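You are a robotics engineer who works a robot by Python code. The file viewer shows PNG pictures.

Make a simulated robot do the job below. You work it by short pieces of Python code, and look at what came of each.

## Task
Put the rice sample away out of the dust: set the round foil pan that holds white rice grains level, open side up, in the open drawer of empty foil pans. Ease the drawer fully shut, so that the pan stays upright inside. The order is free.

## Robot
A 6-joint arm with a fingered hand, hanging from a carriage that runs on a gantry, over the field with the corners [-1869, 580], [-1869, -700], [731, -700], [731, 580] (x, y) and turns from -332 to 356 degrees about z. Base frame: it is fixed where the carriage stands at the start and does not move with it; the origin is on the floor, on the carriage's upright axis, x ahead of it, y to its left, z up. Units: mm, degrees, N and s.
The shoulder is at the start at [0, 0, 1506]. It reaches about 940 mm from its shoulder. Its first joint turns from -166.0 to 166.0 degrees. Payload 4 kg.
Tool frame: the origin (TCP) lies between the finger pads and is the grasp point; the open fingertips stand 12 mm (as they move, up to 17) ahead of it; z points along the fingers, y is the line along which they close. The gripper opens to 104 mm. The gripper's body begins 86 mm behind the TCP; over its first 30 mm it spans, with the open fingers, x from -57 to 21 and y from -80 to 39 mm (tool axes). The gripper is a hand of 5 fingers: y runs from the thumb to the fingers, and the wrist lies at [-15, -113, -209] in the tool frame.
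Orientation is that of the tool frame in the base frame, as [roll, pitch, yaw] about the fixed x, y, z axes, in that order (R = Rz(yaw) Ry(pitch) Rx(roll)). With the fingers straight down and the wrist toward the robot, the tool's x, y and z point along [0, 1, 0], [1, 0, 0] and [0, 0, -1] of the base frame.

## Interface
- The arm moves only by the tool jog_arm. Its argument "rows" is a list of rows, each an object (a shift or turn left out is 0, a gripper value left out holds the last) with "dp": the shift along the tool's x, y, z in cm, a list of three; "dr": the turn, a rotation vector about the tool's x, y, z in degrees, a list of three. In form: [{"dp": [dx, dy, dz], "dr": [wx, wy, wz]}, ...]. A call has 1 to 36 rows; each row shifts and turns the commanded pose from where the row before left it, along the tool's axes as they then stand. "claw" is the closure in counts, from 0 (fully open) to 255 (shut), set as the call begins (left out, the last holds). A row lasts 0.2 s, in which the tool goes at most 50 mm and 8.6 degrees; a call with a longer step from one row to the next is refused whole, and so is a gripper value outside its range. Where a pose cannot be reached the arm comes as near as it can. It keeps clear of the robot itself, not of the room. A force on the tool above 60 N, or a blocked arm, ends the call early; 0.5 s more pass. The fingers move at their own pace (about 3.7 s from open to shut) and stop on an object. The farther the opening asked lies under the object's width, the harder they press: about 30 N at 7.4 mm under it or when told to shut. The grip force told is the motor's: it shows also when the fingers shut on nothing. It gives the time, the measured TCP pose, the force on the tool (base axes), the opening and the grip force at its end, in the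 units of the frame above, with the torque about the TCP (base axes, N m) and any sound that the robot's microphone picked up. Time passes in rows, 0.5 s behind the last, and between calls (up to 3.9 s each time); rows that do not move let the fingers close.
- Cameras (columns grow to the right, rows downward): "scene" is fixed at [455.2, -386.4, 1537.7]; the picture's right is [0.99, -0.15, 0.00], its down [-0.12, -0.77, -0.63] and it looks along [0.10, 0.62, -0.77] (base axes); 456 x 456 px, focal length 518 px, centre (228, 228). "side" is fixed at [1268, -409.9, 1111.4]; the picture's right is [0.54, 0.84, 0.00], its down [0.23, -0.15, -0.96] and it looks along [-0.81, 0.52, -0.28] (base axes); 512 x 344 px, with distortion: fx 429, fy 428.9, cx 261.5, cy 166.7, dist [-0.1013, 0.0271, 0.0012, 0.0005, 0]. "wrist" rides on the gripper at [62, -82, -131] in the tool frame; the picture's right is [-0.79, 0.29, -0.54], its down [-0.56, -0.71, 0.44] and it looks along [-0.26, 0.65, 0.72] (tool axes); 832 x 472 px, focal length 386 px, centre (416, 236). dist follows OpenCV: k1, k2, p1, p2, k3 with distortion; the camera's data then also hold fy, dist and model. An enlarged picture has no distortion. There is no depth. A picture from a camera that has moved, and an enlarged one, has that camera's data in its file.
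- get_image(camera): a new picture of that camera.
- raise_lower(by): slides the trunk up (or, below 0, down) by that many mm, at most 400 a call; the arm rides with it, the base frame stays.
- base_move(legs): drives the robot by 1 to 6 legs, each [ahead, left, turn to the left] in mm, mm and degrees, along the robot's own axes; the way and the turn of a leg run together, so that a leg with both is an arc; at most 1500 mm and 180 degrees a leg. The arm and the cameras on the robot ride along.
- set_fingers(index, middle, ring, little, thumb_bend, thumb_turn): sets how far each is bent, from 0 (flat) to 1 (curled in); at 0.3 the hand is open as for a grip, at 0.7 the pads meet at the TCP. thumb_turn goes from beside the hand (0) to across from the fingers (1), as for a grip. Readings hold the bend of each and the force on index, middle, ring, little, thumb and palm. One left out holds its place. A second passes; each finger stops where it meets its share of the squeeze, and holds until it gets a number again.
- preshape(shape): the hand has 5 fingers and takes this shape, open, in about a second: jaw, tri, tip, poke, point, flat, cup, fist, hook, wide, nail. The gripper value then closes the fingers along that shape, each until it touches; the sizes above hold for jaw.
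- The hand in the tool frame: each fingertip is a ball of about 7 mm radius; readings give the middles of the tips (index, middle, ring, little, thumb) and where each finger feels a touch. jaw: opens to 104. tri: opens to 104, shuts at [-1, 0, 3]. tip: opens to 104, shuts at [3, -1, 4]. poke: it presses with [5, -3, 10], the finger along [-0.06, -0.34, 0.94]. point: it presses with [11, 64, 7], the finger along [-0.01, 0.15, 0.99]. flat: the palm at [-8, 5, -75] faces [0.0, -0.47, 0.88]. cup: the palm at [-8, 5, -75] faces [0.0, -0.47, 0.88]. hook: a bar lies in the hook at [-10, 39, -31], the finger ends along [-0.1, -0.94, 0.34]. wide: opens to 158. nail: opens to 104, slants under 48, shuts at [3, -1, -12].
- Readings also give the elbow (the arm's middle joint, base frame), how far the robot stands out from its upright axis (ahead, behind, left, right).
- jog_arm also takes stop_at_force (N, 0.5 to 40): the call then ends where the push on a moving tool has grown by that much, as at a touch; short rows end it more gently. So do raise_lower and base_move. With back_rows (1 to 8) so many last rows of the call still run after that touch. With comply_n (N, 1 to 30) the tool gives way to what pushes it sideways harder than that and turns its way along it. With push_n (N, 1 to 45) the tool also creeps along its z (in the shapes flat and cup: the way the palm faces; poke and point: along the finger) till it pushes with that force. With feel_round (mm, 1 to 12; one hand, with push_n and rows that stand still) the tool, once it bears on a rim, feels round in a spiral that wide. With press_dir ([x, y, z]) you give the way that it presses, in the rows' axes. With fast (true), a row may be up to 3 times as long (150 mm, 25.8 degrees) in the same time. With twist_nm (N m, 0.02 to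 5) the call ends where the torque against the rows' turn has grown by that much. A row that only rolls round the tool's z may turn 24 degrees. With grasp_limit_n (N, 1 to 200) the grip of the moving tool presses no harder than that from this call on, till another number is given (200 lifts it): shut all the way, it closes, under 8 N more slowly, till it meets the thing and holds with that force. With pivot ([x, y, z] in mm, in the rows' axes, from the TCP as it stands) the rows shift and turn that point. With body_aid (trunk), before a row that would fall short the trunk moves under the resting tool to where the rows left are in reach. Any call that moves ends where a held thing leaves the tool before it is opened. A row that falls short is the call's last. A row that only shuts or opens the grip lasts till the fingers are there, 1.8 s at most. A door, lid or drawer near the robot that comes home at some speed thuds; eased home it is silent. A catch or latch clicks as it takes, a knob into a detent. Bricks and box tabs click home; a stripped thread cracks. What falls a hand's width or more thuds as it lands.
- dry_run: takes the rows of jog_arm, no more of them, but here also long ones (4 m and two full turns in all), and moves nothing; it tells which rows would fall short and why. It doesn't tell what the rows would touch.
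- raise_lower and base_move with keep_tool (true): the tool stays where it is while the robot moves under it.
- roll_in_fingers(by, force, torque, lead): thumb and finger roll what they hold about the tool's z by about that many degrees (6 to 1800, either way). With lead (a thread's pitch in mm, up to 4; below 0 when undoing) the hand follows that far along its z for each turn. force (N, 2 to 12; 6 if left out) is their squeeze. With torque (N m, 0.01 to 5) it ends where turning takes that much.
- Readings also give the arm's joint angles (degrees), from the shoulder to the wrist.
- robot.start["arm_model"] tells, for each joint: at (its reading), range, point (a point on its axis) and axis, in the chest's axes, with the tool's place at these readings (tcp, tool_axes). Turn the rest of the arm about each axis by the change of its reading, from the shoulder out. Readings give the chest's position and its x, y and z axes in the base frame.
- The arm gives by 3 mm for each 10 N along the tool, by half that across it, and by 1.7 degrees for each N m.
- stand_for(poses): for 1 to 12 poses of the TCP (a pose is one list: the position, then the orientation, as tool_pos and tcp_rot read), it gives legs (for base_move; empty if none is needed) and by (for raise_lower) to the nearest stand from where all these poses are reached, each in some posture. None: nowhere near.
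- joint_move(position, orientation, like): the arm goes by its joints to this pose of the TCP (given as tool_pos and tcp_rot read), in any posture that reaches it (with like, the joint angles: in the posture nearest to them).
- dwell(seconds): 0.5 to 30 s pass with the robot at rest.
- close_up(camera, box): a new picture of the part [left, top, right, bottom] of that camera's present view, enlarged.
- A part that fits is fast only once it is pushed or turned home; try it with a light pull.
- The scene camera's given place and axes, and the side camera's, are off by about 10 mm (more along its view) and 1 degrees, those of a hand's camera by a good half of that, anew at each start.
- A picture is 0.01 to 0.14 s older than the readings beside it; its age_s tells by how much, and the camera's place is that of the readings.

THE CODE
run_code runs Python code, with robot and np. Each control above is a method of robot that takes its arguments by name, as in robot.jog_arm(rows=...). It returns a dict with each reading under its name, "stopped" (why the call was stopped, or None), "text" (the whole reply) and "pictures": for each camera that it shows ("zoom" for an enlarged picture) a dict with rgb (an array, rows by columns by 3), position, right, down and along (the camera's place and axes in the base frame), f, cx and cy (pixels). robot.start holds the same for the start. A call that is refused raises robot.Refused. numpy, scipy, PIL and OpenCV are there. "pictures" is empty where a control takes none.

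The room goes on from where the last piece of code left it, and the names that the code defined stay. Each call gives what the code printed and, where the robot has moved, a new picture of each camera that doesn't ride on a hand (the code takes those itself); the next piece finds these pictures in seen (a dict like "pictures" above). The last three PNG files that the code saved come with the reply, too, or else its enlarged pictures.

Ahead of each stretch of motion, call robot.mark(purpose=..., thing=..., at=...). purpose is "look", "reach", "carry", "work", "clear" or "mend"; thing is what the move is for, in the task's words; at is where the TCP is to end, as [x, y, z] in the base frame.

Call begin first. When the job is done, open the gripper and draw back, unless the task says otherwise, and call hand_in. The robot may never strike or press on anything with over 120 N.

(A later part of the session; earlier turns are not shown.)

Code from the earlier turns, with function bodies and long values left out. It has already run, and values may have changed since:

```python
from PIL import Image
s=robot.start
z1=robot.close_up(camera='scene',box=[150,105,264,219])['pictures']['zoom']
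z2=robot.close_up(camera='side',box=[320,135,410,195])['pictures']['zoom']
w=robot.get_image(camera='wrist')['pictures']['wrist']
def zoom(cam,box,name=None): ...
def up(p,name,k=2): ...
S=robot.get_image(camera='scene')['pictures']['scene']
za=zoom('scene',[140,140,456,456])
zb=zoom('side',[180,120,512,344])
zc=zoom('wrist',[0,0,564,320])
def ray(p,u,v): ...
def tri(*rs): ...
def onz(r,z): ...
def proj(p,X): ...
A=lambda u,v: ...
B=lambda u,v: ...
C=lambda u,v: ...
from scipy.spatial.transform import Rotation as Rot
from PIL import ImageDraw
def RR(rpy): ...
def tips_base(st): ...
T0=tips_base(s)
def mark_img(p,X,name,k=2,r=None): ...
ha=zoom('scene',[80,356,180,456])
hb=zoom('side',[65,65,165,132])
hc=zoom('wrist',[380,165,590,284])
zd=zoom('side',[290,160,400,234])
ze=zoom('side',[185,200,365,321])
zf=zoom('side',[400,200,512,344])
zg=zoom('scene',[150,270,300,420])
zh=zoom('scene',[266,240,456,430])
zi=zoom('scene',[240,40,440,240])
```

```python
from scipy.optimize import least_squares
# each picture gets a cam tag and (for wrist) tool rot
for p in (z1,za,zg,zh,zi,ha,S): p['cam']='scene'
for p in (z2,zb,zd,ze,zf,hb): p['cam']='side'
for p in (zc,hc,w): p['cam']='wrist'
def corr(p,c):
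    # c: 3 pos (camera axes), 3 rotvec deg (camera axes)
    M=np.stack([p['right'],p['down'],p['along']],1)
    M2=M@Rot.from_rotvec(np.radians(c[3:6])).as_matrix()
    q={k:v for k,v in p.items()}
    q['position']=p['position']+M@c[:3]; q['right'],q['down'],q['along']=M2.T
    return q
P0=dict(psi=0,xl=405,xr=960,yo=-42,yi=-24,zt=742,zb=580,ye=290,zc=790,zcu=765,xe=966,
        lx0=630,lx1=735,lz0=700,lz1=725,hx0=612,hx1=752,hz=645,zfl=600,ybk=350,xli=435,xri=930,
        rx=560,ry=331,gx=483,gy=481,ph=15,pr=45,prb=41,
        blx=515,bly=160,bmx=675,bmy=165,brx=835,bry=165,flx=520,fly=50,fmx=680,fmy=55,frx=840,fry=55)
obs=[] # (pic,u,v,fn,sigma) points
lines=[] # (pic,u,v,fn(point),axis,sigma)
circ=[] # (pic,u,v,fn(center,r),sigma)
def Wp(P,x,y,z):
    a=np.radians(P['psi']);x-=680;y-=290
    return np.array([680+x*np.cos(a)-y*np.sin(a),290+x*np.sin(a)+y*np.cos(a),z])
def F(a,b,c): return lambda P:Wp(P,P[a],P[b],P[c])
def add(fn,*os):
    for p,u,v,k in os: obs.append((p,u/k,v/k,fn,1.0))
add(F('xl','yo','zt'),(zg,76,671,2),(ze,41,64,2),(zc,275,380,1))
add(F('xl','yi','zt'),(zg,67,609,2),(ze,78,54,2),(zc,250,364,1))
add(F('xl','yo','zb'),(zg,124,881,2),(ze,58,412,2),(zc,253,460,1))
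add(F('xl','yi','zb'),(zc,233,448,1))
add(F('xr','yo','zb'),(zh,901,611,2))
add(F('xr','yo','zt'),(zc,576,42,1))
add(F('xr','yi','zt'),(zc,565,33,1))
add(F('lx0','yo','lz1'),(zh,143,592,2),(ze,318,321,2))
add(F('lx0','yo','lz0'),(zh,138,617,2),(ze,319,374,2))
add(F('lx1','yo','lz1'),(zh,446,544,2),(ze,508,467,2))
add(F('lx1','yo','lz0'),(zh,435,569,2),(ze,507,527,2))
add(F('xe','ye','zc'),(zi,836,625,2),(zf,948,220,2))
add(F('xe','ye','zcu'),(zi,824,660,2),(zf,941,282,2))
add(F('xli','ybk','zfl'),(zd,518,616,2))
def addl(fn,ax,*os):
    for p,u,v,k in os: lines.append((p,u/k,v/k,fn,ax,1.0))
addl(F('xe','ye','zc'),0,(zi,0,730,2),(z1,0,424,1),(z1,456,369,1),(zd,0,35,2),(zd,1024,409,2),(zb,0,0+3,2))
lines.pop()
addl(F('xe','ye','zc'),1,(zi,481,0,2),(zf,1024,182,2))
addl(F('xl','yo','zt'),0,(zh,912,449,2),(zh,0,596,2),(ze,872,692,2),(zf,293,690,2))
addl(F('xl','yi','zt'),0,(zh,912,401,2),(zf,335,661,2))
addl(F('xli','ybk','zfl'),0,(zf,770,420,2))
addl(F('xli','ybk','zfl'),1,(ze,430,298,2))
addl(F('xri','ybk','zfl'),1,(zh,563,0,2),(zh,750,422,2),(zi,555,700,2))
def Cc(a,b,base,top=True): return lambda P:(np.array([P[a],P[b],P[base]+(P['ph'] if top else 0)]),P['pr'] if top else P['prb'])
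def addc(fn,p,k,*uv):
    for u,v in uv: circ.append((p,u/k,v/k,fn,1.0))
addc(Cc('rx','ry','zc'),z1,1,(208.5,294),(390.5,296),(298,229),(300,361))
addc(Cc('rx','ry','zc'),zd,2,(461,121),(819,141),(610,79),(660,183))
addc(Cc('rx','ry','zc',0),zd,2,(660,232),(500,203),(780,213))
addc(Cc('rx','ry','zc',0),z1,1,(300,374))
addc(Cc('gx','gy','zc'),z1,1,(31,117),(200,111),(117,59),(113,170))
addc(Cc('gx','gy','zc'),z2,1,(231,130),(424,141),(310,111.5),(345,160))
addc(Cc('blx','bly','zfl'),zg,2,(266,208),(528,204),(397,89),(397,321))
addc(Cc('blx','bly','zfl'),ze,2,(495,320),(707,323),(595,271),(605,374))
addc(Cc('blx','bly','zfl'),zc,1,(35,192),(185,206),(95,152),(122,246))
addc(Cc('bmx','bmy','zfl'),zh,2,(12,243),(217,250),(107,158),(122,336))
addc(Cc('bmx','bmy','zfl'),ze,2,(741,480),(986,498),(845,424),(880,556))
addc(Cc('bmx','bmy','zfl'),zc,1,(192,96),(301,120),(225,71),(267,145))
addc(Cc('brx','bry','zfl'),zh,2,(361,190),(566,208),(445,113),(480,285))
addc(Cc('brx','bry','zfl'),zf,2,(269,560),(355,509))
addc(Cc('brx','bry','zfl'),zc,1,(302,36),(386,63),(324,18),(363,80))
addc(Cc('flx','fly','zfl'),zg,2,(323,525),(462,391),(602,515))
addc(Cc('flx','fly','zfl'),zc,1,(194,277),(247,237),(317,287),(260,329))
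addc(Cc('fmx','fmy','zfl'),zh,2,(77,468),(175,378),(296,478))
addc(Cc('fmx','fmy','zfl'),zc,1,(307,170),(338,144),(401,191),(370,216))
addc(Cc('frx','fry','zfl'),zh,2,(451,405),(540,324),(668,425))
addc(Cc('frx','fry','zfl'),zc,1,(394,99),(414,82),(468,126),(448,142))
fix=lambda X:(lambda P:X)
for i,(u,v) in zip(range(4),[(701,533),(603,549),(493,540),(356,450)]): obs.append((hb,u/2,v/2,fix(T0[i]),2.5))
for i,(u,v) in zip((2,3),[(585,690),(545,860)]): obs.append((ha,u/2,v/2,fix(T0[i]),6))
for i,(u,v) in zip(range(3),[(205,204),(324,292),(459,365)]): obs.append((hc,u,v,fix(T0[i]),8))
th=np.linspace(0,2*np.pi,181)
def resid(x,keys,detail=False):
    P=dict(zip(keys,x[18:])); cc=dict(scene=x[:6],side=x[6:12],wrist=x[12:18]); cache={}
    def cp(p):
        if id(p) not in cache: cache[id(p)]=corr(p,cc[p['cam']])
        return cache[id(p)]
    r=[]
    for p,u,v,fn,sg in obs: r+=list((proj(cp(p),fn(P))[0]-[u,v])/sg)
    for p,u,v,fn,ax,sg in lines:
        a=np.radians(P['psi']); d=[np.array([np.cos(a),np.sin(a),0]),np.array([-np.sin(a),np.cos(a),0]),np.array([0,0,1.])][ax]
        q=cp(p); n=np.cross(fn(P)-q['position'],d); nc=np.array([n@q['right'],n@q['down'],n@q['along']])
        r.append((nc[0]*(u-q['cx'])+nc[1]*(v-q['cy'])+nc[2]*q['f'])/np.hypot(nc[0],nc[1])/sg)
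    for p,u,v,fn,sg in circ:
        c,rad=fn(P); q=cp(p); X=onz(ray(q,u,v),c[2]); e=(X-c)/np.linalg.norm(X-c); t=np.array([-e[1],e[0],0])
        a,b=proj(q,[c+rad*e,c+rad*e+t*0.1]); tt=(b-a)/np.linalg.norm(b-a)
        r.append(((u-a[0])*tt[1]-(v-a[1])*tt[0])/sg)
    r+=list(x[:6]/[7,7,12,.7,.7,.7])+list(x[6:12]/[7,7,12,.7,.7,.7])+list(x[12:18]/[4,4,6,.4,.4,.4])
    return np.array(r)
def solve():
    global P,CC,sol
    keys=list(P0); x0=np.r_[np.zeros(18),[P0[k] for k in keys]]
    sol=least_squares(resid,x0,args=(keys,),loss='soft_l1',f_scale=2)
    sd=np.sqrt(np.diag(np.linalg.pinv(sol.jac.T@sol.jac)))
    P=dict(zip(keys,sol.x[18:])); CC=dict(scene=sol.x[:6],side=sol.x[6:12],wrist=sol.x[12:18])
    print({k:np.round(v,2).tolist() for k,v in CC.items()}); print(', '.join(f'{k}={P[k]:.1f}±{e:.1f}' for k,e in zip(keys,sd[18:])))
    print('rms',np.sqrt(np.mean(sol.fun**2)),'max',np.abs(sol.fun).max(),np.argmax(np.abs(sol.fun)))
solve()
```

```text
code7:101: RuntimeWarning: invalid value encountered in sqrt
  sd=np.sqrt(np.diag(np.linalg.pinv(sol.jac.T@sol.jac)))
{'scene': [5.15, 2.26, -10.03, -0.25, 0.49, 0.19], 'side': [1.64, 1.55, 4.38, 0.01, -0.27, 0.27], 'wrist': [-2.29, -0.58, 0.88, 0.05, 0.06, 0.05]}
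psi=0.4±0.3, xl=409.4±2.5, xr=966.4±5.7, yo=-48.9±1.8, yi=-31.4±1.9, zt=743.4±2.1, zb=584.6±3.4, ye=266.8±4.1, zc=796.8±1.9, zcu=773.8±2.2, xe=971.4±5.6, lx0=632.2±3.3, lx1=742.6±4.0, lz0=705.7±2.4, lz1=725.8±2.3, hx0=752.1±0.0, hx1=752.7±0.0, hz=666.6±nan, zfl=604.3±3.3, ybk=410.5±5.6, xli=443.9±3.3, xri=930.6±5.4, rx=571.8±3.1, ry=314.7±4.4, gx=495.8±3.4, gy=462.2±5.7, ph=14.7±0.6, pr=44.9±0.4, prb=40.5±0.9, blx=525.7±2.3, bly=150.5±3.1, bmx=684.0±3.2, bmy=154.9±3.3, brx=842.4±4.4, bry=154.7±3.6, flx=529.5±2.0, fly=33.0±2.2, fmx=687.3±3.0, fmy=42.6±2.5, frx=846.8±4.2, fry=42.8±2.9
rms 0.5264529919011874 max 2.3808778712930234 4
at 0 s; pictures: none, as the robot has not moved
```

```python
am=s['arm_model']; at=np.array(am['at']); rng=np.array(am['range']); ap=np.array(am['point']); aa=np.array(am['axis'])
def fk(q,full=False):
    R=np.eye(3);t=np.zeros(3);pts=[]
    for i in range(7):
        pts.append(R@ap[i]+t)
        if i==2: continue
        Ri=Rot.from_rotvec(aa[i]/np.linalg.norm(aa[i])*np.radians(q[i]-at[i])).as_matrix()
        t=t+R@(ap[i]-Ri@ap[i]); R=R@Ri
    p=R@np.array(am['tcp'])+t; Rt=R@np.array(am['tool_axes']).T
    return (p,Rt,np.array(pts)) if full else (p,Rt)
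idx=[0,1,3,4,5,6]
def ik(p,R,stand,q0):
    bx,by,bz,hd=stand; Rb=RR([0,0,hd]); pl=Rb.T@(np.array(p)-[bx,by,bz]); Rl=Rb.T@R
    def f(x):
        q=np.zeros(7);q[idx]=x; a,b=fk(q)
        return np.r_[a-pl,300*Rot.from_matrix(b@Rl.T).as_rotvec()]
    r=least_squares(f,np.clip(np.array(q0)[idx],rng[idx,0]+1e-3,rng[idx,1]-1e-3),bounds=(rng[idx,0],rng[idx,1]))
    q=np.zeros(7);q[idx]=r.x
    return q,np.linalg.norm(r.fun)
Rg=RR([180,0,180])
way=[[572,315,974],[572,315,880],[572,315,808],[605,170,830],[605,170,690],[605,240,614],[605,170,690],[640,50,800],[687,-180,800],[687,-180,630],[687,180,630]]
for stand in [(0,0,1506,0),(0,0,1300,0),(398,-28,1506,90),(398,-28,1400,90),(500,-200,1400,90),(600,-250,1400,90),(600,-250,1350,90)]:
    print(stand);q=at
    for p in way:
        q,e=ik(p,Rg,stand,q); print('   ',p,q,round(e,1))
r=robot.stand_for(poses=[p+[180,0,180] for p in way]); print(r if r is None else r.get('text'))
```

```text
(0, 0, 1506, 0)
    [572, 315, 974] [-13.8  59.6   0.    5.7 -48.9 -40.8 -35. ] 17.5
    [572, 315, 880] [-15.2  51.3   0.    8.5 -40.6 -34.8 -42.5] 52.2
    [572, 315, 808] [-16.4  45.8   0.   10.  -35.  -29.9 -47. ] 86.3
    [605, 170, 830] [ -1.7  48.1   0.    8.  -42.  -36.6 -55.2] 78.9
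    [605, 170, 690] [ -4.1  38.7   0.   10.5 -32.  -27.8 -62.9] 154.7
    [605, 240, 614] [-12.   35.2   0.   11.5 -26.2 -21.  -59.9] 211.1
    [605, 170, 690] [ -4.1  38.7   0.   10.5 -32.  -27.8 -62.9] 154.7
    [640, 50, 800] [  8.4  47.5   0.    7.9 -41.  -38.9 -65.4] 116.7
    [687, -180, 800] [ 24.7  51.1   0.    7.2 -38.8 -45.3 -81.3] 182.8
    [687, -180, 630] [ 23.   40.8   0.   10.2 -29.3 -36.4 -89.9] 270.4
    [687, 180, 630] [ -6.   38.6   0.   11.3 -26.6 -24.  -64. ] 243.2
(0, 0, 1300, 0)
    [572, 315, 974] [-11.8  69.4   0.   24.5 -84.  -53.7   7. ] 4.3
    [572, 315, 880] [-12.2  62.    0.   21.7 -70.  -51.3  -9.9] 0.0
    [572, 315, 808] [-13.3  63.4   0.    4.2 -52.6 -43.  -31.4] 6.3
    [605, 170, 830] [  1.1  66.1   0.    2.  -62.5 -47.8 -35.6] 10.1
    [605, 170, 690] [ -0.6  53.6   0.    6.  -47.9 -40.6 -50.1] 51.0
    [605, 240, 614] [ -8.7  47.4   0.    9.1 -38.2 -33.3 -51.4] 89.2
    [605, 170, 690] [ -0.6  53.6   0.    6.  -47.9 -40.6 -50.1] 51.0
    [640, 50, 800] [ 11.1  64.5   0.    2.  -60.9 -49.3 -46.5] 45.0
    [687, -180, 800] [ 26.9  66.7   0.    2.  -57.  -54.3 -63.2] 118.6
    [687, -180, 630] [ 25.1  53.7   0.    6.2 -41.3 -47.1 -78.9] 168.0
    [687, 180, 630] [ -3.4  50.8   0.    8.9 -37.6 -35.4 -55.1] 130.1
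(398, -28, 1506, 90)
    [572, 315, 974] [ 54.6  -0.3   0.  110.6 -84.  -60.5  34.8] 0.6
    [572, 315, 880] [ 51.2  -6.3   0.   96.  -50.9 -52.8  -0.4] 0.0
    [572, 315, 808] [ 48.8  -5.1   0.   81.  -38.  -42.7 -14.4] 0.0
    [605, 170, 830] [ 87.5 -10.3   0.   88.9 -72.9 -51.  -18.4] 0.0
    [605, 170, 690] [ 82.6  -0.6   0.   48.3 -45.1 -32.6 -52.4] 0.0
    [605, 240, 614] [ 60.9  15.7   0.   12.2 -29.   -6.1 -51.7] 37.5
    [605, 170, 690] [ 82.6  -0.6   0.   48.3 -45.1 -32.6 -52.4] 0.0
    [640, 50, 800] [114.4  -2.4   0.   72.  -84.  -56.8 -36.3] 7.1
    [687, -180, 800] [142.1  27.1   0.   28.1 -79.9 -68.  -69.1] 0.0
    [687, -180, 630] [ 136.8   25.8    0.     8.1  -34.5  -48.7 -113.4] 75.6
    [687, 180, 630] [ 78.7  19.7   0.   11.3 -34.4 -16.7 -63.8] 43.8
(398, -28, 1400, 90)
    [572, 315, 974] [ 50.7  -2.    0.  124.9 -84.  -63.1  43.6] 66.0
    [572, 315, 880] [ 54.   -0.5   0.  112.3 -84.  -60.9  36. ] 8.1
    [572, 315, 808] [ 52.7  -5.3   0.  101.8 -60.4 -56.6   9.4] 0.0
    [605, 170, 830] [ 82.8 -13.2   0.  110.3 -84.  -54.5   5. ] 38.0
    [605, 170, 690] [ 86.4  -9.8   0.   81.3 -64.4 -48.2 -28.2] 0.0
    [605, 240, 614] [ 65.9  -0.8   0.   57.2 -40.4 -32.  -36.6] 0.0
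    [605, 170, 690] [ 86.4  -9.8   0.   81.3 -64.4 -48.2 -28.2] 0.0
    [640, 50, 800] [105.4 -11.5   0.   98.1 -84.  -56.9 -19.6] 78.5
    [687, -180, 800] [141.5  45.3   0.    3.3 -84.  -68.2 -66.3] 60.1
    [687, -180, 630] [ 139.    34.1    0.     2.8  -45.4  -56.7 -104.6] 8.7
    [687, 180, 630] [ 83.9  28.9   0.    2.  -43.4 -22.4 -64.1] 33.7
(500, -200, 1400, 90)
    [572, 315, 974] [ 22.9  21.4   0.  103.  -84.  -76.5  65.5] 8.2
    [572, 315, 880] [ 17.6   9.3   0.   97.4 -29.6 -68.4  13.6] 0.0
    [572, 315, 808] [ 15.4   7.7   0.   86.2 -17.  -56.8   1.9] 0.0
    [605, 170, 830] [ 36.8  -9.3   0.  109.5 -47.3 -60.7  12.6] 0.0
    [605, 170, 690] [ 31.4  -7.7   0.   81.8 -23.8 -38.8 -10.6] 0.0
    [605, 240, 614] [ 23.5  10.3   0.   45.  -14.8 -20.1 -13.9] 0.0
    [605, 170, 690] [ 31.4  -7.7   0.   81.8 -23.8 -38.8 -10.6] 0.0
    [640, 50, 800] [ 70.  -17.3   0.  110.9 -74.6 -54.1   5.8] 0.0
    [687, -180, 800] [118.6 -20.3   0.  103.1 -84.  -62.1 -33.5] 108.0
    [687, -180, 630] [134.7  -3.7   0.   58.7 -75.4 -63.8 -67.3] 0.0
    [687, 180, 630] [ 43.4   6.5   0.   53.2 -27.9 -27.9 -23.1] 0.0
(600, -250, 1400, 90)
    [572, 315, 974] [ -7.1  19.7   0.  100.6  33.4 -82.2 -27.5] 0.0
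    [572, 315, 880] [ -2.3  14.2   0.   90.2   3.6 -67.4  -1.5] 0.0
    [572, 315, 808] [ -2.   13.9   0.   78.    2.1 -54.9  -0.1] 0.0
    [605, 170, 830] [  5.6  -8.5   0.  108.   -7.3 -62.5   2. ] 0.0
    [605, 170, 690] [  4.6  -4.9   0.   79.4  -3.5 -37.5  -1.6] 0.0
    [605, 240, 614] [  3.5  16.5   0.   36.   -2.2 -15.5  -2.2] 0.0
    [605, 170, 690] [  4.6  -4.9   0.   79.4  -3.5 -37.5  -1.6] 0.0
    [640, 50, 800] [ 27.1 -24.9   0.  115.6 -27.5 -53.6   0.5] 0.0
    [687, -180, 800] [112.8 -35.2   0.  116.2 -84.  -62.7 -29.6] 86.2
    [687, -180, 630] [155.6 -21.6   0.   72.8 -73.4 -74.9 -87.2] 0.0
    [687, 180, 630] [ 21.1   4.9   0.   56.  -13.8 -25.1 -11.1] 0.0
(600, -250, 1350, 90)
    [572, 315, 974] [  7.9  30.4   0.   97.5 -84.  -85.5  77.8] 14.2
    [572, 315, 880] [ -2.9  15.9   0.   96.9   7.  -75.7  -4.5] 0.0
    [572, 315, 808] [ -2.2  13.9   0.   86.8   2.9 -63.7  -0.9] 0.0
    [605, 170, 830] [  7.1  -7.3   0.  115.8 -13.4 -71.3   7.1] 0.0
    [605, 170, 690] [  4.8  -7.3   0.   90.9  -4.2 -46.7  -0.8] 0.0
    [605, 240, 614] [  3.6   8.6   0.   58.5  -2.5 -30.1  -1.6] 0.0
    [605, 170, 690] [  4.8  -7.3   0.   90.9  -4.2 -46.7  -0.8] 0.0
    [640, 50, 800] [ 31.9 -24.    0.  124.4 -41.5 -61.4  11.4] 0.0
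    [687, -180, 800] [102.4 -38.8   0.  128.3 -84.  -62.2 -16.7] 103.0
    [687, -180, 630] [151.6 -25.1   0.   82.8 -84.  -74.  -72. ] 25.7
    [687, 180, 630] [ 21.5   0.1   0.   71.9 -15.8 -35.9  -8.1] 0.0
legs: None
by: None
at 0 s; pictures: scene, side
```

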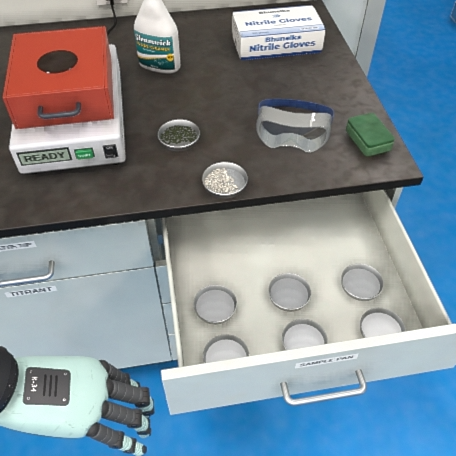

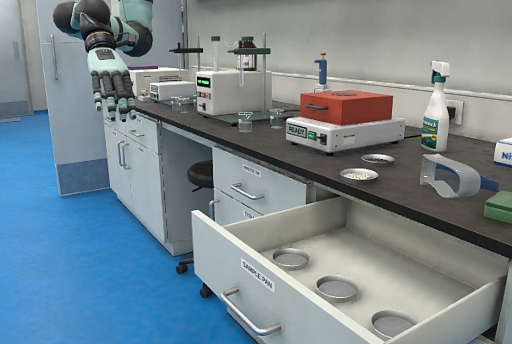

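```python
way=[[572,315,870],[572,315,808],[605,170,830],[605,240,614],[605,170,690],[620,100,790],[687,-150,780],[687,-180,630],[687,190,630]]
res=[]
for bx in (620,720):
  for by in (-300,-350,-400,-450,-500):
    for bz in (1200,1250,1300,1350,1400):
        q=np.array([0,10,0,80,0,-55,0.]);es=[];m=1e9
        for p in way:
            q,e=ik(p,Rg,(bx,by,bz,90),[0,0,0,80,0,-55,0.]);es.append(e);m=min(m,np.min(np.minimum(q-rng[:,0],rng[:,1]-q)[idx]))
        print(bx,by,bz,np.round(es),round(m,1))
```

```text
620 -300 1200 [ 0.  0.  0.  0.  0.  0. 56.  0.  0.] 0.0
620 -300 1250 [ 7.  0.  0.  0.  0.  0. 12. 46.  0.] 0.0
620 -300 1300 [ 0.  0.  0.  0.  0.  0.  4. 30.  0.] 0.0
620 -300 1350 [ 0.  0.  0.  0.  0.  0. 39.  9.  0.] 0.0
620 -300 1400 [ 0.  0.  0. 13.  0.  0. 25.  0.  0.] 0.0
620 -350 1200 [ 5.  0.  0.  0.  0.  0. 43. 26.  0.] 0.0
620 -350 1250 [ 0.  0.  0.  0.  0.  0. 46. 10.  0.] 0.0
620 -350 1300 [ 0.  0.  0.  0.  0.  0. 25.  0.  0.] 0.0
620 -350 1350 [0. 0. 0. 6. 0. 0. 6. 0. 0.] 0.0
620 -350 1400 [ 0.  0.  0. 44.  0.  0.  0.  0.  6.] 10.3
620 -400 1200 [ 0.  0.  0.  0.  0.  0. 18.  0.  0.] 0.0
620 -400 1250 [ 0.  0.  0.  0.  0.  0. 32.  0.  0.] 0.0
620 -400 1300 [0. 0. 0. 6. 0. 0. 6. 0. 0.] 0.0
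620 -400 1350 [ 0.  0.  0. 40.  0.  0.  0.  0.  0.] 10.3
620 -400 1400 [ 0.  9.  0. 76.  0.  0.  0.  0. 36.] 10.3
620 -450 1200 [0. 0. 0. 0. 0. 0. 0. 0. 0.] 2.6
620 -450 1250 [ 0.  0.  0. 13.  0.  0. 24.  0.  0.] 0.0
620 -450 1300 [ 0.  6.  0. 42.  0.  0.  0.  0.  1.] 7.8
620 -450 1350 [ 2. 26.  0. 75.  0.  0.  0.  0. 33.] 10.3
620 -450 1400 [ 21.  49.   0. 109.   8.   0.   0.   0.  68.] 10.3
620 -500 1200 [ 7. 19.  0. 25.  0.  0.  0.  0.  0.] 9.4
620 -500 1250 [16. 32.  0. 51.  0.  0. 18.  0.  8.] 0.0
620 -500 1300 [28. 48.  0. 80.  0.  0.  0.  0. 37.] 10.3
620 -500 1350 [ 44.  67.   0. 111.  12.   0.   0.   0.  68.] 10.3
620 -500 1400 [ 62.  89.   0. 144.  43.   0.   0.   0. 102.] 10.3
720 -300 1200 [ 0.  0.  0.  0.  0.  0. 59.  0.  0.] 0.0
720 -300 1250 [ 0.  0.  0.  0.  0. 17. 12.  0.  0.] 0.0
720 -300 1300 [0. 0. 0. 0. 0. 0. 0. 0. 0.] 6.9
720 -300 1350 [0. 0. 0. 0. 0. 0. 0. 0. 0.] 12.6
720 -300 1400 [ 0.  0.  0. 21.  0.  0.  0.  0.  0.] 10.3
720 -350 1200 [29.  0.  0.  0.  0.  0. 48.  0.  0.] 0.0
720 -350 1250 [ 0.  0. 10.  0.  0.  6.  6. 12.  0.] 0.0
720 -350 1300 [0. 0. 0. 0. 0. 0. 0. 8. 0.] 0.0
720 -350 1350 [ 0.  0.  0. 14.  0.  0.  0.  5.  0.] 10.3
720 -350 1400 [ 0.  0.  0. 51.  0.  0.  0.  1.  1.] 10.3
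720 -400 1200 [ 0.  0.  0.  0.  0.  0. 24.  0.  0.] 0.0
720 -400 1250 [0. 0. 0. 0. 0. 0. 4. 0. 0.] 0.0
720 -400 1300 [ 0.  0.  0. 13.  0.  0.  0.  0.  0.] 10.3
720 -400 1350 [ 0.  0.  0. 47.  0.  0.  0.  0.  0.] 10.3
720 -400 1400 [ 0. 21.  0. 83.  0.  0.  0.  0. 32.] 10.2
720 -450 1200 [0. 0. 0. 0. 0. 8. 0. 0. 0.] 0.0
720 -450 1250 [ 0.  1.  0. 20.  0.  0.  7.  0.  0.] 0.0
720 -450 1300 [ 0. 18.  0. 49.  0.  0.  0.  0.  0.] 10.1
720 -450 1350 [13. 37.  0. 82.  0.  0.  0.  0. 29.] 10.1
720 -450 1400 [ 32.  60.   0. 116.  15.   0.   0.   0.  64.] 10.2
720 -500 1200 [18. 30.  0. 32.  0.  0.  0.  0.  0.] 7.6
720 -500 1250 [27. 42.  0. 58.  0.  0.  6.  0.  4.] 0.0
720 -500 1300 [39. 58.  0. 86.  0.  0.  0.  0. 33.] 10.1
720 -500 1350 [ 54.  77.   0. 117.  19.   0.   0.   0.  65.] 10.2
720 -500 1400 [ 73. 100.   0. 150.  50.   0.   0.   0.  98.] 10.2
at 0 s; pictures: none, as the robot has not moved
```

```python
for stand,way in [((420,-110,1396,90),[[594,233,864],[580,290,855],[572,315,835],[572,315,810],[572,315,835],[605,170,830],[605,170,690],[605,240,614],[605,170,690],[605,150,790]]),
                  ((450,-140,1396,90),[[624,203,864],[580,290,855],[572,315,835],[572,315,810],[572,315,835],[605,170,830],[605,170,690],[605,240,614],[605,170,690],[605,150,790]]),
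                  ((480,-160,1396,90),[[654,183,864],[580,290,855],[572,315,835],[572,315,810],[572,315,835],[605,170,830],[605,170,690],[605,240,614],[605,170,690],[605,150,790]]),
                  ((532,-470,1236,90),[[687,-180,630],[687,0,630],[687,190,630]]),
                  ((562,-490,1236,90),[[687,-180,630],[687,0,630],[687,190,630]])]:
    print(stand);q=at
    for p in way:
        q,e=ik(p,Rg,stand,q); print('   ',p,q,round(e,1))
cs=lambda p:corr(p,CC[p['cam']])
print('handle posts',tri(ray(cs(zh),84/2,689/2),ray(cs(ze),301/2,505/2),ray(cs(zc),411,259)),tri(ray(cs(zh),443/2,628/2),ray(cs(zc),476,182),ray(cs(zb),150,311)))
print('goggles',onz(ray(cs(zi),75/2,400/2),830),onz(ray(cs(zi),145/2,491/2),797))
```

```text
(420, -110, 1396, 90)
    [594, 233, 864] [ 54.6  -0.3   0.  110.6 -84.  -60.5  34.8] 0.6
    [580, 290, 855] [ 43.6   1.9   0.  104.5 -65.1 -62.8  25.2] 0.0
    [572, 315, 835] [ 38.    2.1   0.   99.5 -50.6 -61.3  14.9] 0.0
    [572, 315, 810] [ 36.9   1.    0.   95.7 -43.3 -58.2   7.7] 0.0
    [572, 315, 835] [ 38.    2.1   0.   99.5 -50.6 -61.3  14.9] 0.0
    [605, 170, 830] [ 67.3  -7.1   0.  109.7 -84.  -56.2  20.7] 2.8
    [605, 170, 690] [ 63.1  -9.1   0.   82.8 -47.9 -43.7 -20.2] 0.0
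    [605, 240, 614] [ 47.4   3.9   0.   53.6 -29.8 -27.  -26.4] 0.0
    [605, 170, 690] [ 63.1  -9.1   0.   82.8 -47.9 -43.7 -20.2] 0.0
    [605, 150, 790] [ 71.6 -10.3   0.  104.  -76.5 -54.    6.1] 0.0
(450, -140, 1396, 90)
    [624, 203, 864] [ 54.6  -0.3   0.  110.6 -84.  -60.5  34.8] 0.6
    [580, 290, 855] [ 34.9   1.9   0.  103.7 -52.9 -64.4  20.9] 0.0
    [572, 315, 835] [ 29.6   3.    0.   98.1 -39.5 -62.1  11.7] 0.0
    [572, 315, 810] [ 28.6   2.2   0.   94.2 -33.4 -58.5   5.9] 0.0
    [572, 315, 835] [ 29.6   3.    0.   98.1 -39.5 -62.1  11.7] 0.0
    [605, 170, 830] [ 57.7  -8.8   0.  111.1 -74.2 -58.1  20. ] 0.0
    [605, 170, 690] [ 51.9 -10.1   0.   84.2 -39.4 -41.8 -16.8] 0.0
    [605, 240, 614] [ 38.4   4.4   0.   53.4 -24.4 -25.1 -21.4] 0.0
    [605, 170, 690] [ 51.9 -10.1   0.   84.2 -39.4 -41.8 -16.8] 0.0
    [605, 150, 790] [ 60.6 -12.8   0.  106.  -64.5 -54.5   4.8] 0.0
(480, -160, 1396, 90)
    [654, 183, 864] [ 54.6  -0.3   0.  110.6 -84.  -60.5  34.8] 0.6
    [580, 290, 855] [ 27.3   1.7   0.  103.4 -41.8 -65.6  16.7] 0.0
    [572, 315, 835] [ 22.4   3.4   0.   97.3 -29.9 -62.6   8.8] 0.0
    [572, 315, 810] [ 21.5   2.9   0.   93.2 -25.1 -58.7   4.3] 0.0
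    [572, 315, 835] [ 22.4   3.4   0.   97.3 -29.9 -62.6   8.8] 0.0
    [605, 170, 830] [ 48.5 -11.    0.  112.5 -62.8 -59.6  17.1] 0.0
    [605, 170, 690] [ 42.1 -11.1   0.   85.4 -32.  -40.4 -13.8] 0.0
    [605, 240, 614] [ 30.8   4.5   0.   53.6 -19.7 -23.8 -17.2] 0.0
    [605, 170, 690] [ 42.1 -11.1   0.   85.4 -32.  -40.4 -13.8] 0.0
    [605, 150, 790] [ 50.5 -15.    0.  107.6 -53.4 -54.6   3.5] 0.0
(532, -470, 1236, 90)
    [687, -180, 630] [ 60.6 -12.8   0.  106.  -64.5 -54.5   4.8] 0.0
    [687, 0, 630] [ 31.7   6.6   0.   85.3 -33.  -54.5   1.6] 0.0
    [687, 190, 630] [ 19.1  42.9   0.   26.8 -13.7 -33.5  -7.8] 0.0
(562, -490, 1236, 90)
    [687, -180, 630] [ 50.5 -15.    0.  107.6 -53.4 -54.6   3.5] 0.0
    [687, 0, 630] [ 25.3   7.    0.   84.6 -26.3 -54.5   1.2] 0.0
    [687, 190, 630] [ 15.2  50.1   0.   12.1 -10.  -25.7  -7.8] 2.6
handle posts (array([620. , -50.4, 648. ]), [0.3, 0.9, 1.3]) (array([760.6, -49.6, 648.4]), [1.1, 1.5, 0.7])
goggles [657.9 432.7 830. ] [686.7 402.5 797. ]
at 0 s; pictures: none, as the robot has not moved
```

```python
def show(r,keys=('stopped','time_s','tool_pos','tcp_rot','ft_force','finger_gap','gripper_force','finger forces','joint angles','robot x, y, heading','chest position')):
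    global st
    st=r
    print({k:r.get(k) for k in keys})
    extra={k:v for k,v in r.items() if k not in s and k not in keys}
    if extra: print('extra',extra)
robot.mark(purpose='reach',thing='round foil pan that holds white rice grains',at=[572,315,812])
show(robot.base_move(legs=[[255,-452,90]]))
W1=robot.get_image(camera='wrist')['pictures']['wrist']; W1['cam']='wrist'; up(W1,'W1',1)
```

```text
{'stopped': None, 'time_s': 4.1, 'tool_pos': [617.2, 227.5, 973.5], 'tcp_rot': [-180.0, 0.2, -179.3], 'ft_force': [0.2, 0.3, -0.6], 'finger_gap': 103.6, 'gripper_force': 0.1, 'finger forces': [0.0, 0.0, 0.0, 0.0, 0.0, 0.0], 'joint angles': [54.3, -0.4, 0.0, 110.8, -83.7, -60.7, 34.8], 'robot x, y, heading': [448.6, -119.9, 90.7], 'chest position': [448.3, -119.2, 1504.8]}
extra {'cut short': 'leg 1'}
at 4 s; pictures: scene, side, W1.png
```

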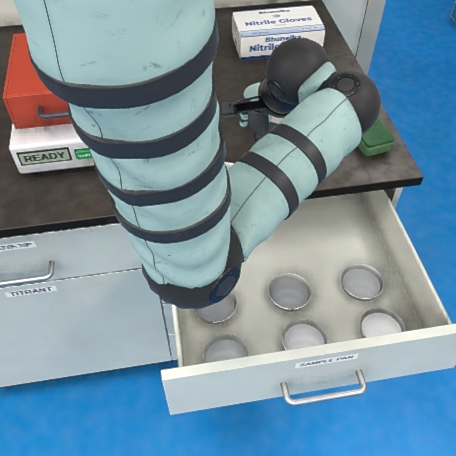

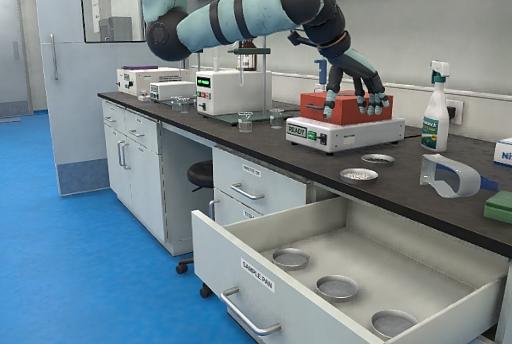

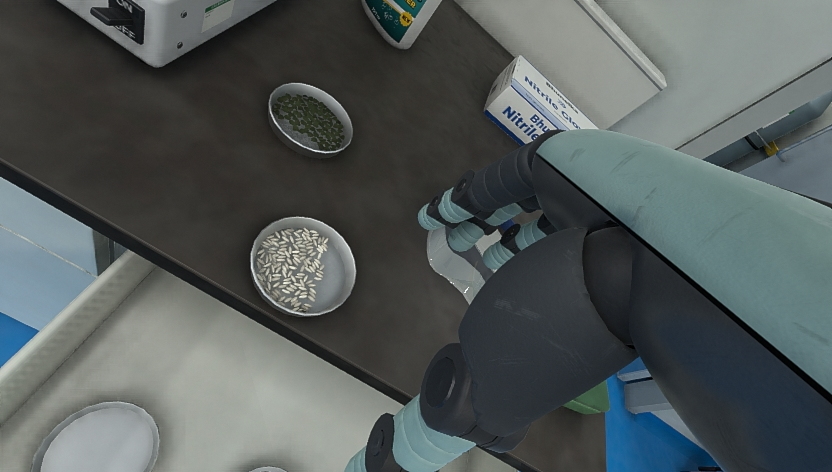

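```python
print(st['text'])
def zw(box,name=None,k=1):
    p=zoom('wrist',box); p['cam']='wrist'
    if name: up(p,name,k)
    return p
def circle(c,r,n=36):
    t=np.linspace(0,2*np.pi,n,endpoint=False); return np.array(c)+np.stack([r*np.cos(t),r*np.sin(t),0*t],1)
def dots(p,X,name,k=1,X2=None):
    im=Image.fromarray(p['rgb']); im=im.resize((im.width*k,im.height*k),Image.LANCZOS); d=ImageDraw.Draw(im)
    q=cs(p)
    for u,v in proj(q,X)*k: d.ellipse([u-1,v-1,u+1,v+1],fill='red')
    if X2 is not None:
        for x,(u,v) in zip(X2,proj(q,X2)*k):
            rr=k*p['f']*7/((x-q['position'])@q['along']); d.ellipse([u-rr,v-rr,u+rr,v+rr],outline='yellow')
    im.save(name+'.png')
w1a=zw([180,195,430,337]); dots(w1a,circle([P['rx'],P['ry'],P['zc']+P['ph']],P['pr']),'w1a')
T1=tips_base(st); st1=st
h1=zoom('side',[310,70,410,137]); h1['cam']='side'; dots(h1,T1,'h1',2,T1)
edge=np.array([Wp(P,x,P['ye'],P['zc']) for x in range(300,800,20)])
dots(W1,np.vstack([edge,circle([P['gx'],P['gy'],P['zc']+P['ph']],P['pr']),circle([P['blx'],P['bly'],P['zfl']+P['ph']],P['pr'])]),'W1d')
```

```text
time_s: 4.1
tool_pos: [617.2, 227.5, 973.5]
tcp_rot: [-180.0, 0.2, -179.3]
ft_force: [0.2, 0.3, -0.6]
moment: [-0.05, 0.02, 0.02]
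finger_gap: 103.6
gripper_force: 0.1
shape: jaw
bend: [0.3, 0.3, 0.3, 0.3, 0.3, 0.98]
finger forces: [0.0, 0.0, 0.0, 0.0, 0.0, 0.0]
fingertips: [[10.8, 58.4, 3.0], [-9.6, 59.8, 4.2], [-30.4, 58.7, 0.8], [-54.9, 54.5, -18.4], [0.1, -58.5, 2.3]]
joint angles: [54.3, -0.4, 0.0, 110.8, -83.7, -60.7, 34.8]
elbow: [476.6, -100.3, 1131.6]
trunk travel left (down, up): [-456.0, 142.0]
robot x, y, heading: [448.6, -119.9, 90.7]
stands out: [420.0, 99.0, 99.0, 288.0]
chest position: [448.3, -119.2, 1504.8]
chest axes: [[-0.0139, 0.9999, 0.0002], [-0.9999, -0.0139, -0.0002], [-0.0002, -0.0002, 1.0]]
cut short: leg 1
at 4 s; pictures: w1a.png, h1.png, W1d.png
```

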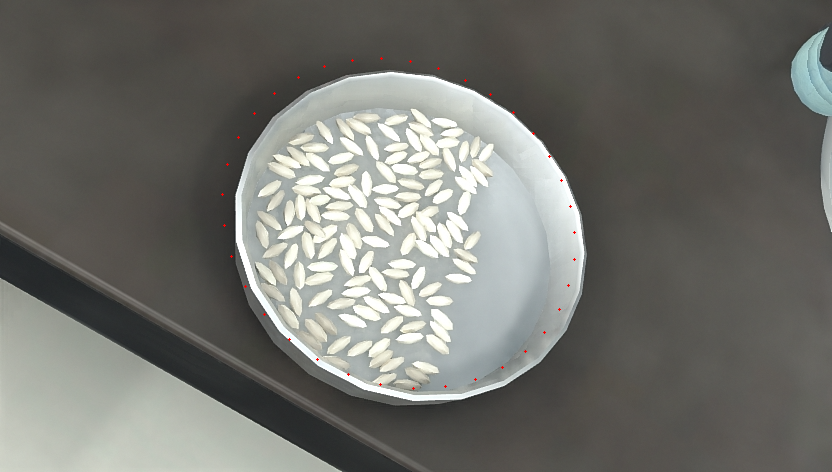

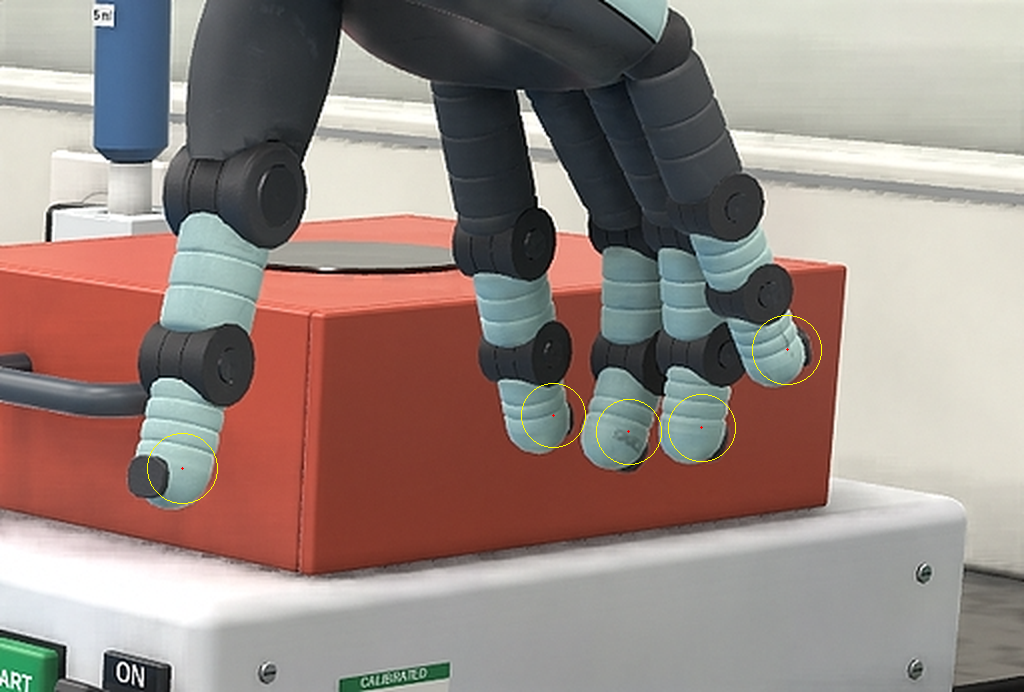

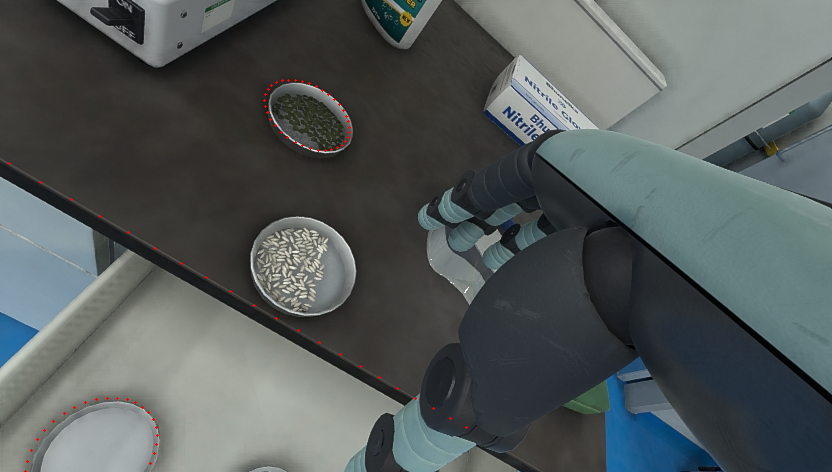

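```python
for k in ('hx0','hx1','hz'): P0.pop(k,None)
addc(Cc('rx','ry','zc'),w1a,1,(235,220),(392,71),(586,257),(432,401),(273,117),(513,112),(539,364),(287,342))
addc(Cc('rx','ry','zc',0),w1a,1,(400,405))
addc(Cc('gx','gy','zc'),W1,1,(268,104),(296,82.5),(353,133),(328,153))
addc(Cc('blx','bly','zfl'),W1,1,(115,402),(160,440),(34,470))
addl(F('xe','ye','zc'),0,(w1a,0,229,1),(w1a,420,472,1))
addl(F('xe','ye','zcu'),0,(w1a,0,278,1),(w1a,341,472,1))
for i,(u,v) in zip(range(5),[(540,418),(617,434),(695,428),(776,351),(178,472)]): obs.append((h1,u/2,v/2,fix(T1[i]),2.0))
solve()
show(robot.preshape(shape='tri')); print(st['fingertips'])
show(robot.raise_lower(by=-105))
W2=robot.get_image(camera='wrist')['pictures']['wrist']; W2['cam']='wrist'
edge=np.array([Wp(P,x,P['ye'],P['zc']) for x in range(300,800,20)])
dots(W2,np.vstack([edge,circle([P['rx'],P['ry'],P['zc']+P['ph']],P['pr']),circle([P['gx'],P['gy'],P['zc']+P['ph']],P['pr'])]),'W2d',1,tips_base(st))
```

```text
{'scene': [4.44, 3.23, -11.09, -0.17, 0.73, 0.51], 'side': [-3.86, 2.49, 1.21, 0.06, 0.13, 0.31], 'wrist': [-2.33, -1.46, 1.8, -0.1, 0.12, 0.41]}
psi=0.0±0.1, xl=413.3±0.5, xr=970.4±1.3, yo=-50.3±0.6, yi=-32.9±0.7, zt=743.5±0.6, zb=584.9±0.9, ye=265.3±0.6, zc=797.9±0.5, zcu=773.4±0.8, xe=975.8±0.7, lx0=636.1±0.7, lx1=746.7±0.8, lz0=705.8±0.7, lz1=725.9±0.7, zfl=604.8±0.7, ybk=409.9±1.6, xli=447.4±1.7, xri=934.8±1.1, rx=575.9±0.4, ry=313.9±0.5, gx=500.9±0.6, gy=462.3±0.8, ph=14.5±0.5, pr=44.9±0.1, prb=41.4±0.4, blx=528.9±0.5, bly=150.5±0.5, bmx=687.1±0.6, bmy=153.8±0.7, brx=845.6±0.8, bry=152.5±1.0, flx=531.6±0.6, fly=32.8±0.6, fmx=689.6±0.7, fmy=41.4±0.9, frx=849.2±0.9, fry=40.6±1.1
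rms 0.6512949754500693 max 3.4375408728737207 192
{'stopped': None, 'time_s': 5.0, 'tool_pos': [616.1, 225.6, 974.1], 'tcp_rot': [-180.0, 0.2, -179.4], 'ft_force': [-0.3, -0.3, -0.2], 'finger_gap': 104.0, 'gripper_force': 0.2, 'finger forces': [0.1, 0.0, 0.0, 0.1, 0.0, 0.0], 'joint angles': [54.3, -0.4, 0.0, 110.8, -83.6, -60.6, 34.8], 'robot x, y, heading': [448.4, -120.2, 90.6], 'chest position': [447.9, -119.6, 1504.8]}
[[10.8, 58.4, 3.0], [-9.6, 59.8, 4.2], [-26.0, -7.3, -51.4], [-41.7, -11.2, -55.5], [0.1, -58.5, 2.3]]
{'stopped': None, 'time_s': 6.8, 'tool_pos': [616.0, 226.8, 869.2], 'tcp_rot': [-180.0, 0.3, -179.4], 'ft_force': [0.6, 0.7, -0.3], 'finger_gap': 104.0, 'gripper_force': 0.1, 'finger forces': [0.1, 0.0, 0.0, 0.0, 0.0, 0.0], 'joint angles': [54.3, -0.4, 0.0, 110.8, -83.8, -60.6, 35.0], 'robot x, y, heading': [448.4, -120.2, 90.6], 'chest position': [447.5, -120.1, 1399.9]}
at 7 s; pictures: scene, side, W2d.png
```

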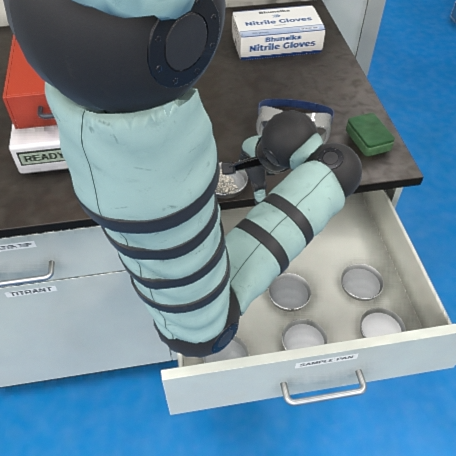

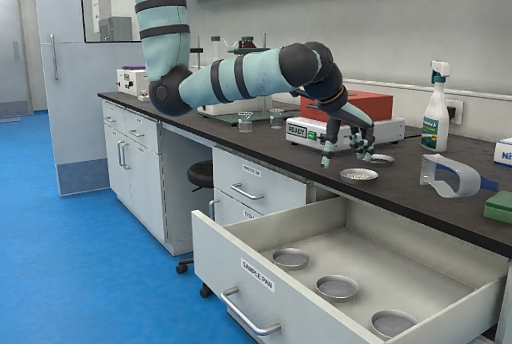

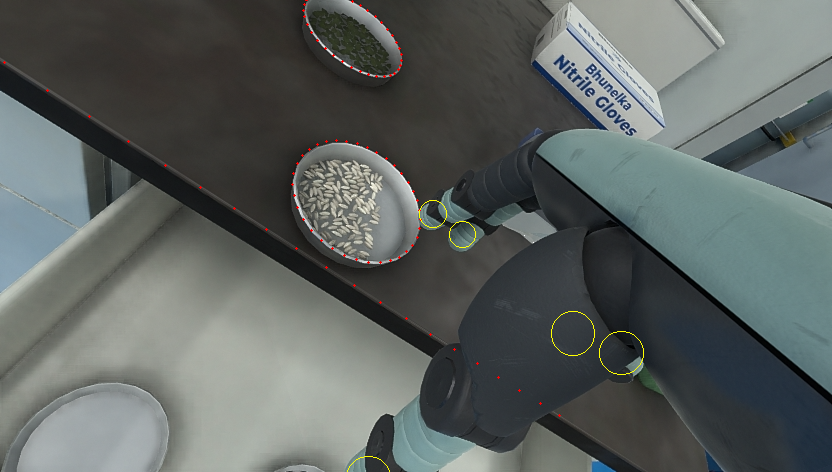

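```python
from scipy.interpolate import PchipInterpolator
from scipy.spatial.transform import Slerp
def rows_for(way,n,R1=None,ease=True):
    p0=np.array(st['tool_pos'],float); R0=RR(st['tcp_rot']); R1=R0 if R1 is None else R1
    Wy=np.vstack([p0,way]); L=np.r_[0,np.cumsum(np.linalg.norm(np.diff(Wy,axis=0),axis=1)+1e-6)]
    f=PchipInterpolator(L/L[-1],Wy); t=np.linspace(0,1,n+1)
    u=t*t*(3-2*t) if ease else t
    ps=f(u); Rs=Slerp([0,1],Rot.from_matrix([R0,R1]))(np.clip(u,0,1)).as_matrix()
    rows=[dict(dp=(Rs[i].T@(ps[i+1]-ps[i])/10).tolist(),dr=np.degrees(Rot.from_matrix(Rs[i].T@Rs[i+1]).as_rotvec()).tolist()) for i in range(n)]
    return rows,ps
rows,ps=rows_for([[583,300,853],[576,313.5,834]],7,Rg); print(ps)
print(robot.dry_run(rows=rows)['text'])
show(robot.jog_arm(rows=rows))
W3=robot.get_image(camera='wrist')['pictures']['wrist']; W3['cam']='wrist'
rim=lambda:circle([P['rx'],P['ry'],P['zc']+P['ph']],P['pr'])
dots(W3,np.vstack([edge,rim()]),'W3d',1,tips_base(st))
h3=zoom('side',[315,135,405,195]); h3['cam']='side'; dots(h3,rim(),'h3',2,tips_base(st))
```

```text
[[616.  226.8 869.2]
 [613.1 233.5 869.1]
 [606.2 249.6 868. ]
 [597.5 269.3 864.5]
 [588.9 287.7 858.7]
 [582.  302.1 851.5]
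 [577.6 310.6 839.5]
 [576.  313.5 834. ]]
every row is in reach
fingertips at the last pose, as now bent (base frame): [[564.0, 371.0, 831.0], [585.0, 372.0, 830.0], [602.0, 305.0, 889.0], [618.0, 303.0, 895.0], [576.0, 253.0, 832.0]]
{'stopped': None, 'time_s': 8.7, 'tool_pos': [576.5, 313.2, 833.6], 'tcp_rot': [-179.9, 0.1, -179.8], 'ft_force': [-0.5, -0.7, 1.0], 'finger_gap': 104.0, 'gripper_force': 0.0, 'finger forces': [0.1, 0.0, 0.1, 0.0, 0.0, 0.1], 'joint angles': [33.7, 0.7, 0.0, 99.7, -43.2, -61.4, 11.8], 'robot x, y, heading': [448.4, -120.2, 90.6], 'chest position': [447.5, -120.2, 1399.9]}
extra {"joints allow a turn about the tool's z of": [10.0, -30.0]}
at 9 s; pictures: scene, side, W3d.png, h3.png
```

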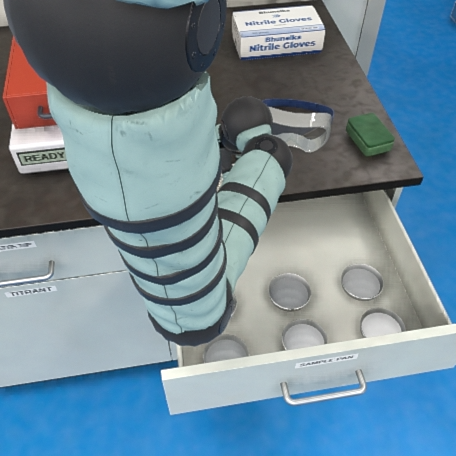

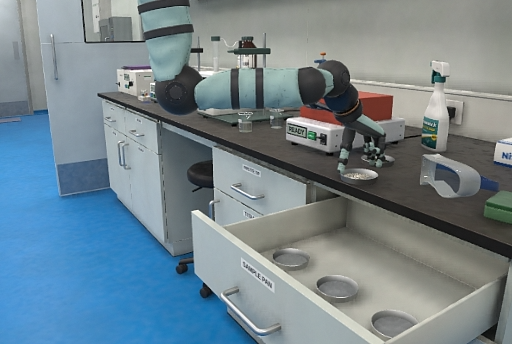

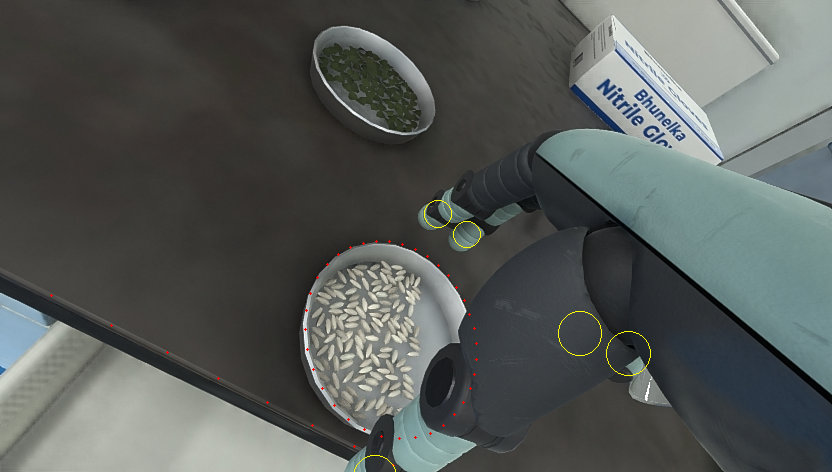

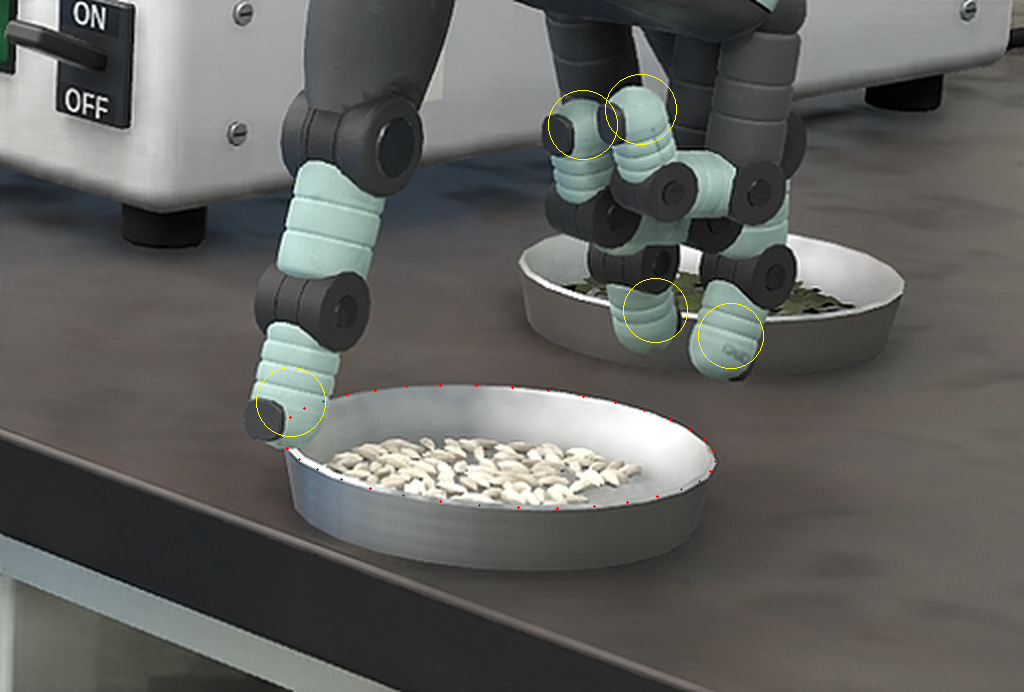

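```python
rows,ps=rows_for([[576.3,314.2,813.5]],5)
show(robot.jog_arm(rows=rows,stop_at_force=3))
def look(tag,box=[315,135,405,195],X=None):
    X=rim() if X is None else X
    Wn=robot.get_image(camera='wrist')['pictures']['wrist']; Wn['cam']='wrist'
    dots(Wn,X,'W'+tag,1,tips_base(st))
    h=zoom('side',box); h['cam']='side'; dots(h,X,'h'+tag,2,tips_base(st))
    return Wn,h
W4,h4=look('4')
```

```text
{'stopped': None, 'time_s': 10.2, 'tool_pos': [574.5, 313.8, 813.4], 'tcp_rot': [-180.0, 0.2, -179.8], 'ft_force': [-0.7, 0.5, 0.5], 'finger_gap': 104.0, 'gripper_force': 0.1, 'finger forces': [0.0, 0.0, 0.0, 0.0, 0.0, 0.1], 'joint angles': [32.6, 0.0, 0.0, 96.6, -37.6, -58.6, 6.7], 'robot x, y, heading': [448.4, -120.2, 90.6], 'chest position': [447.5, -120.1, 1399.9]}
extra {"joints allow a turn about the tool's z of": [70.0, -40.0]}
at 10 s; pictures: scene, side, W4.png, h4.png
```

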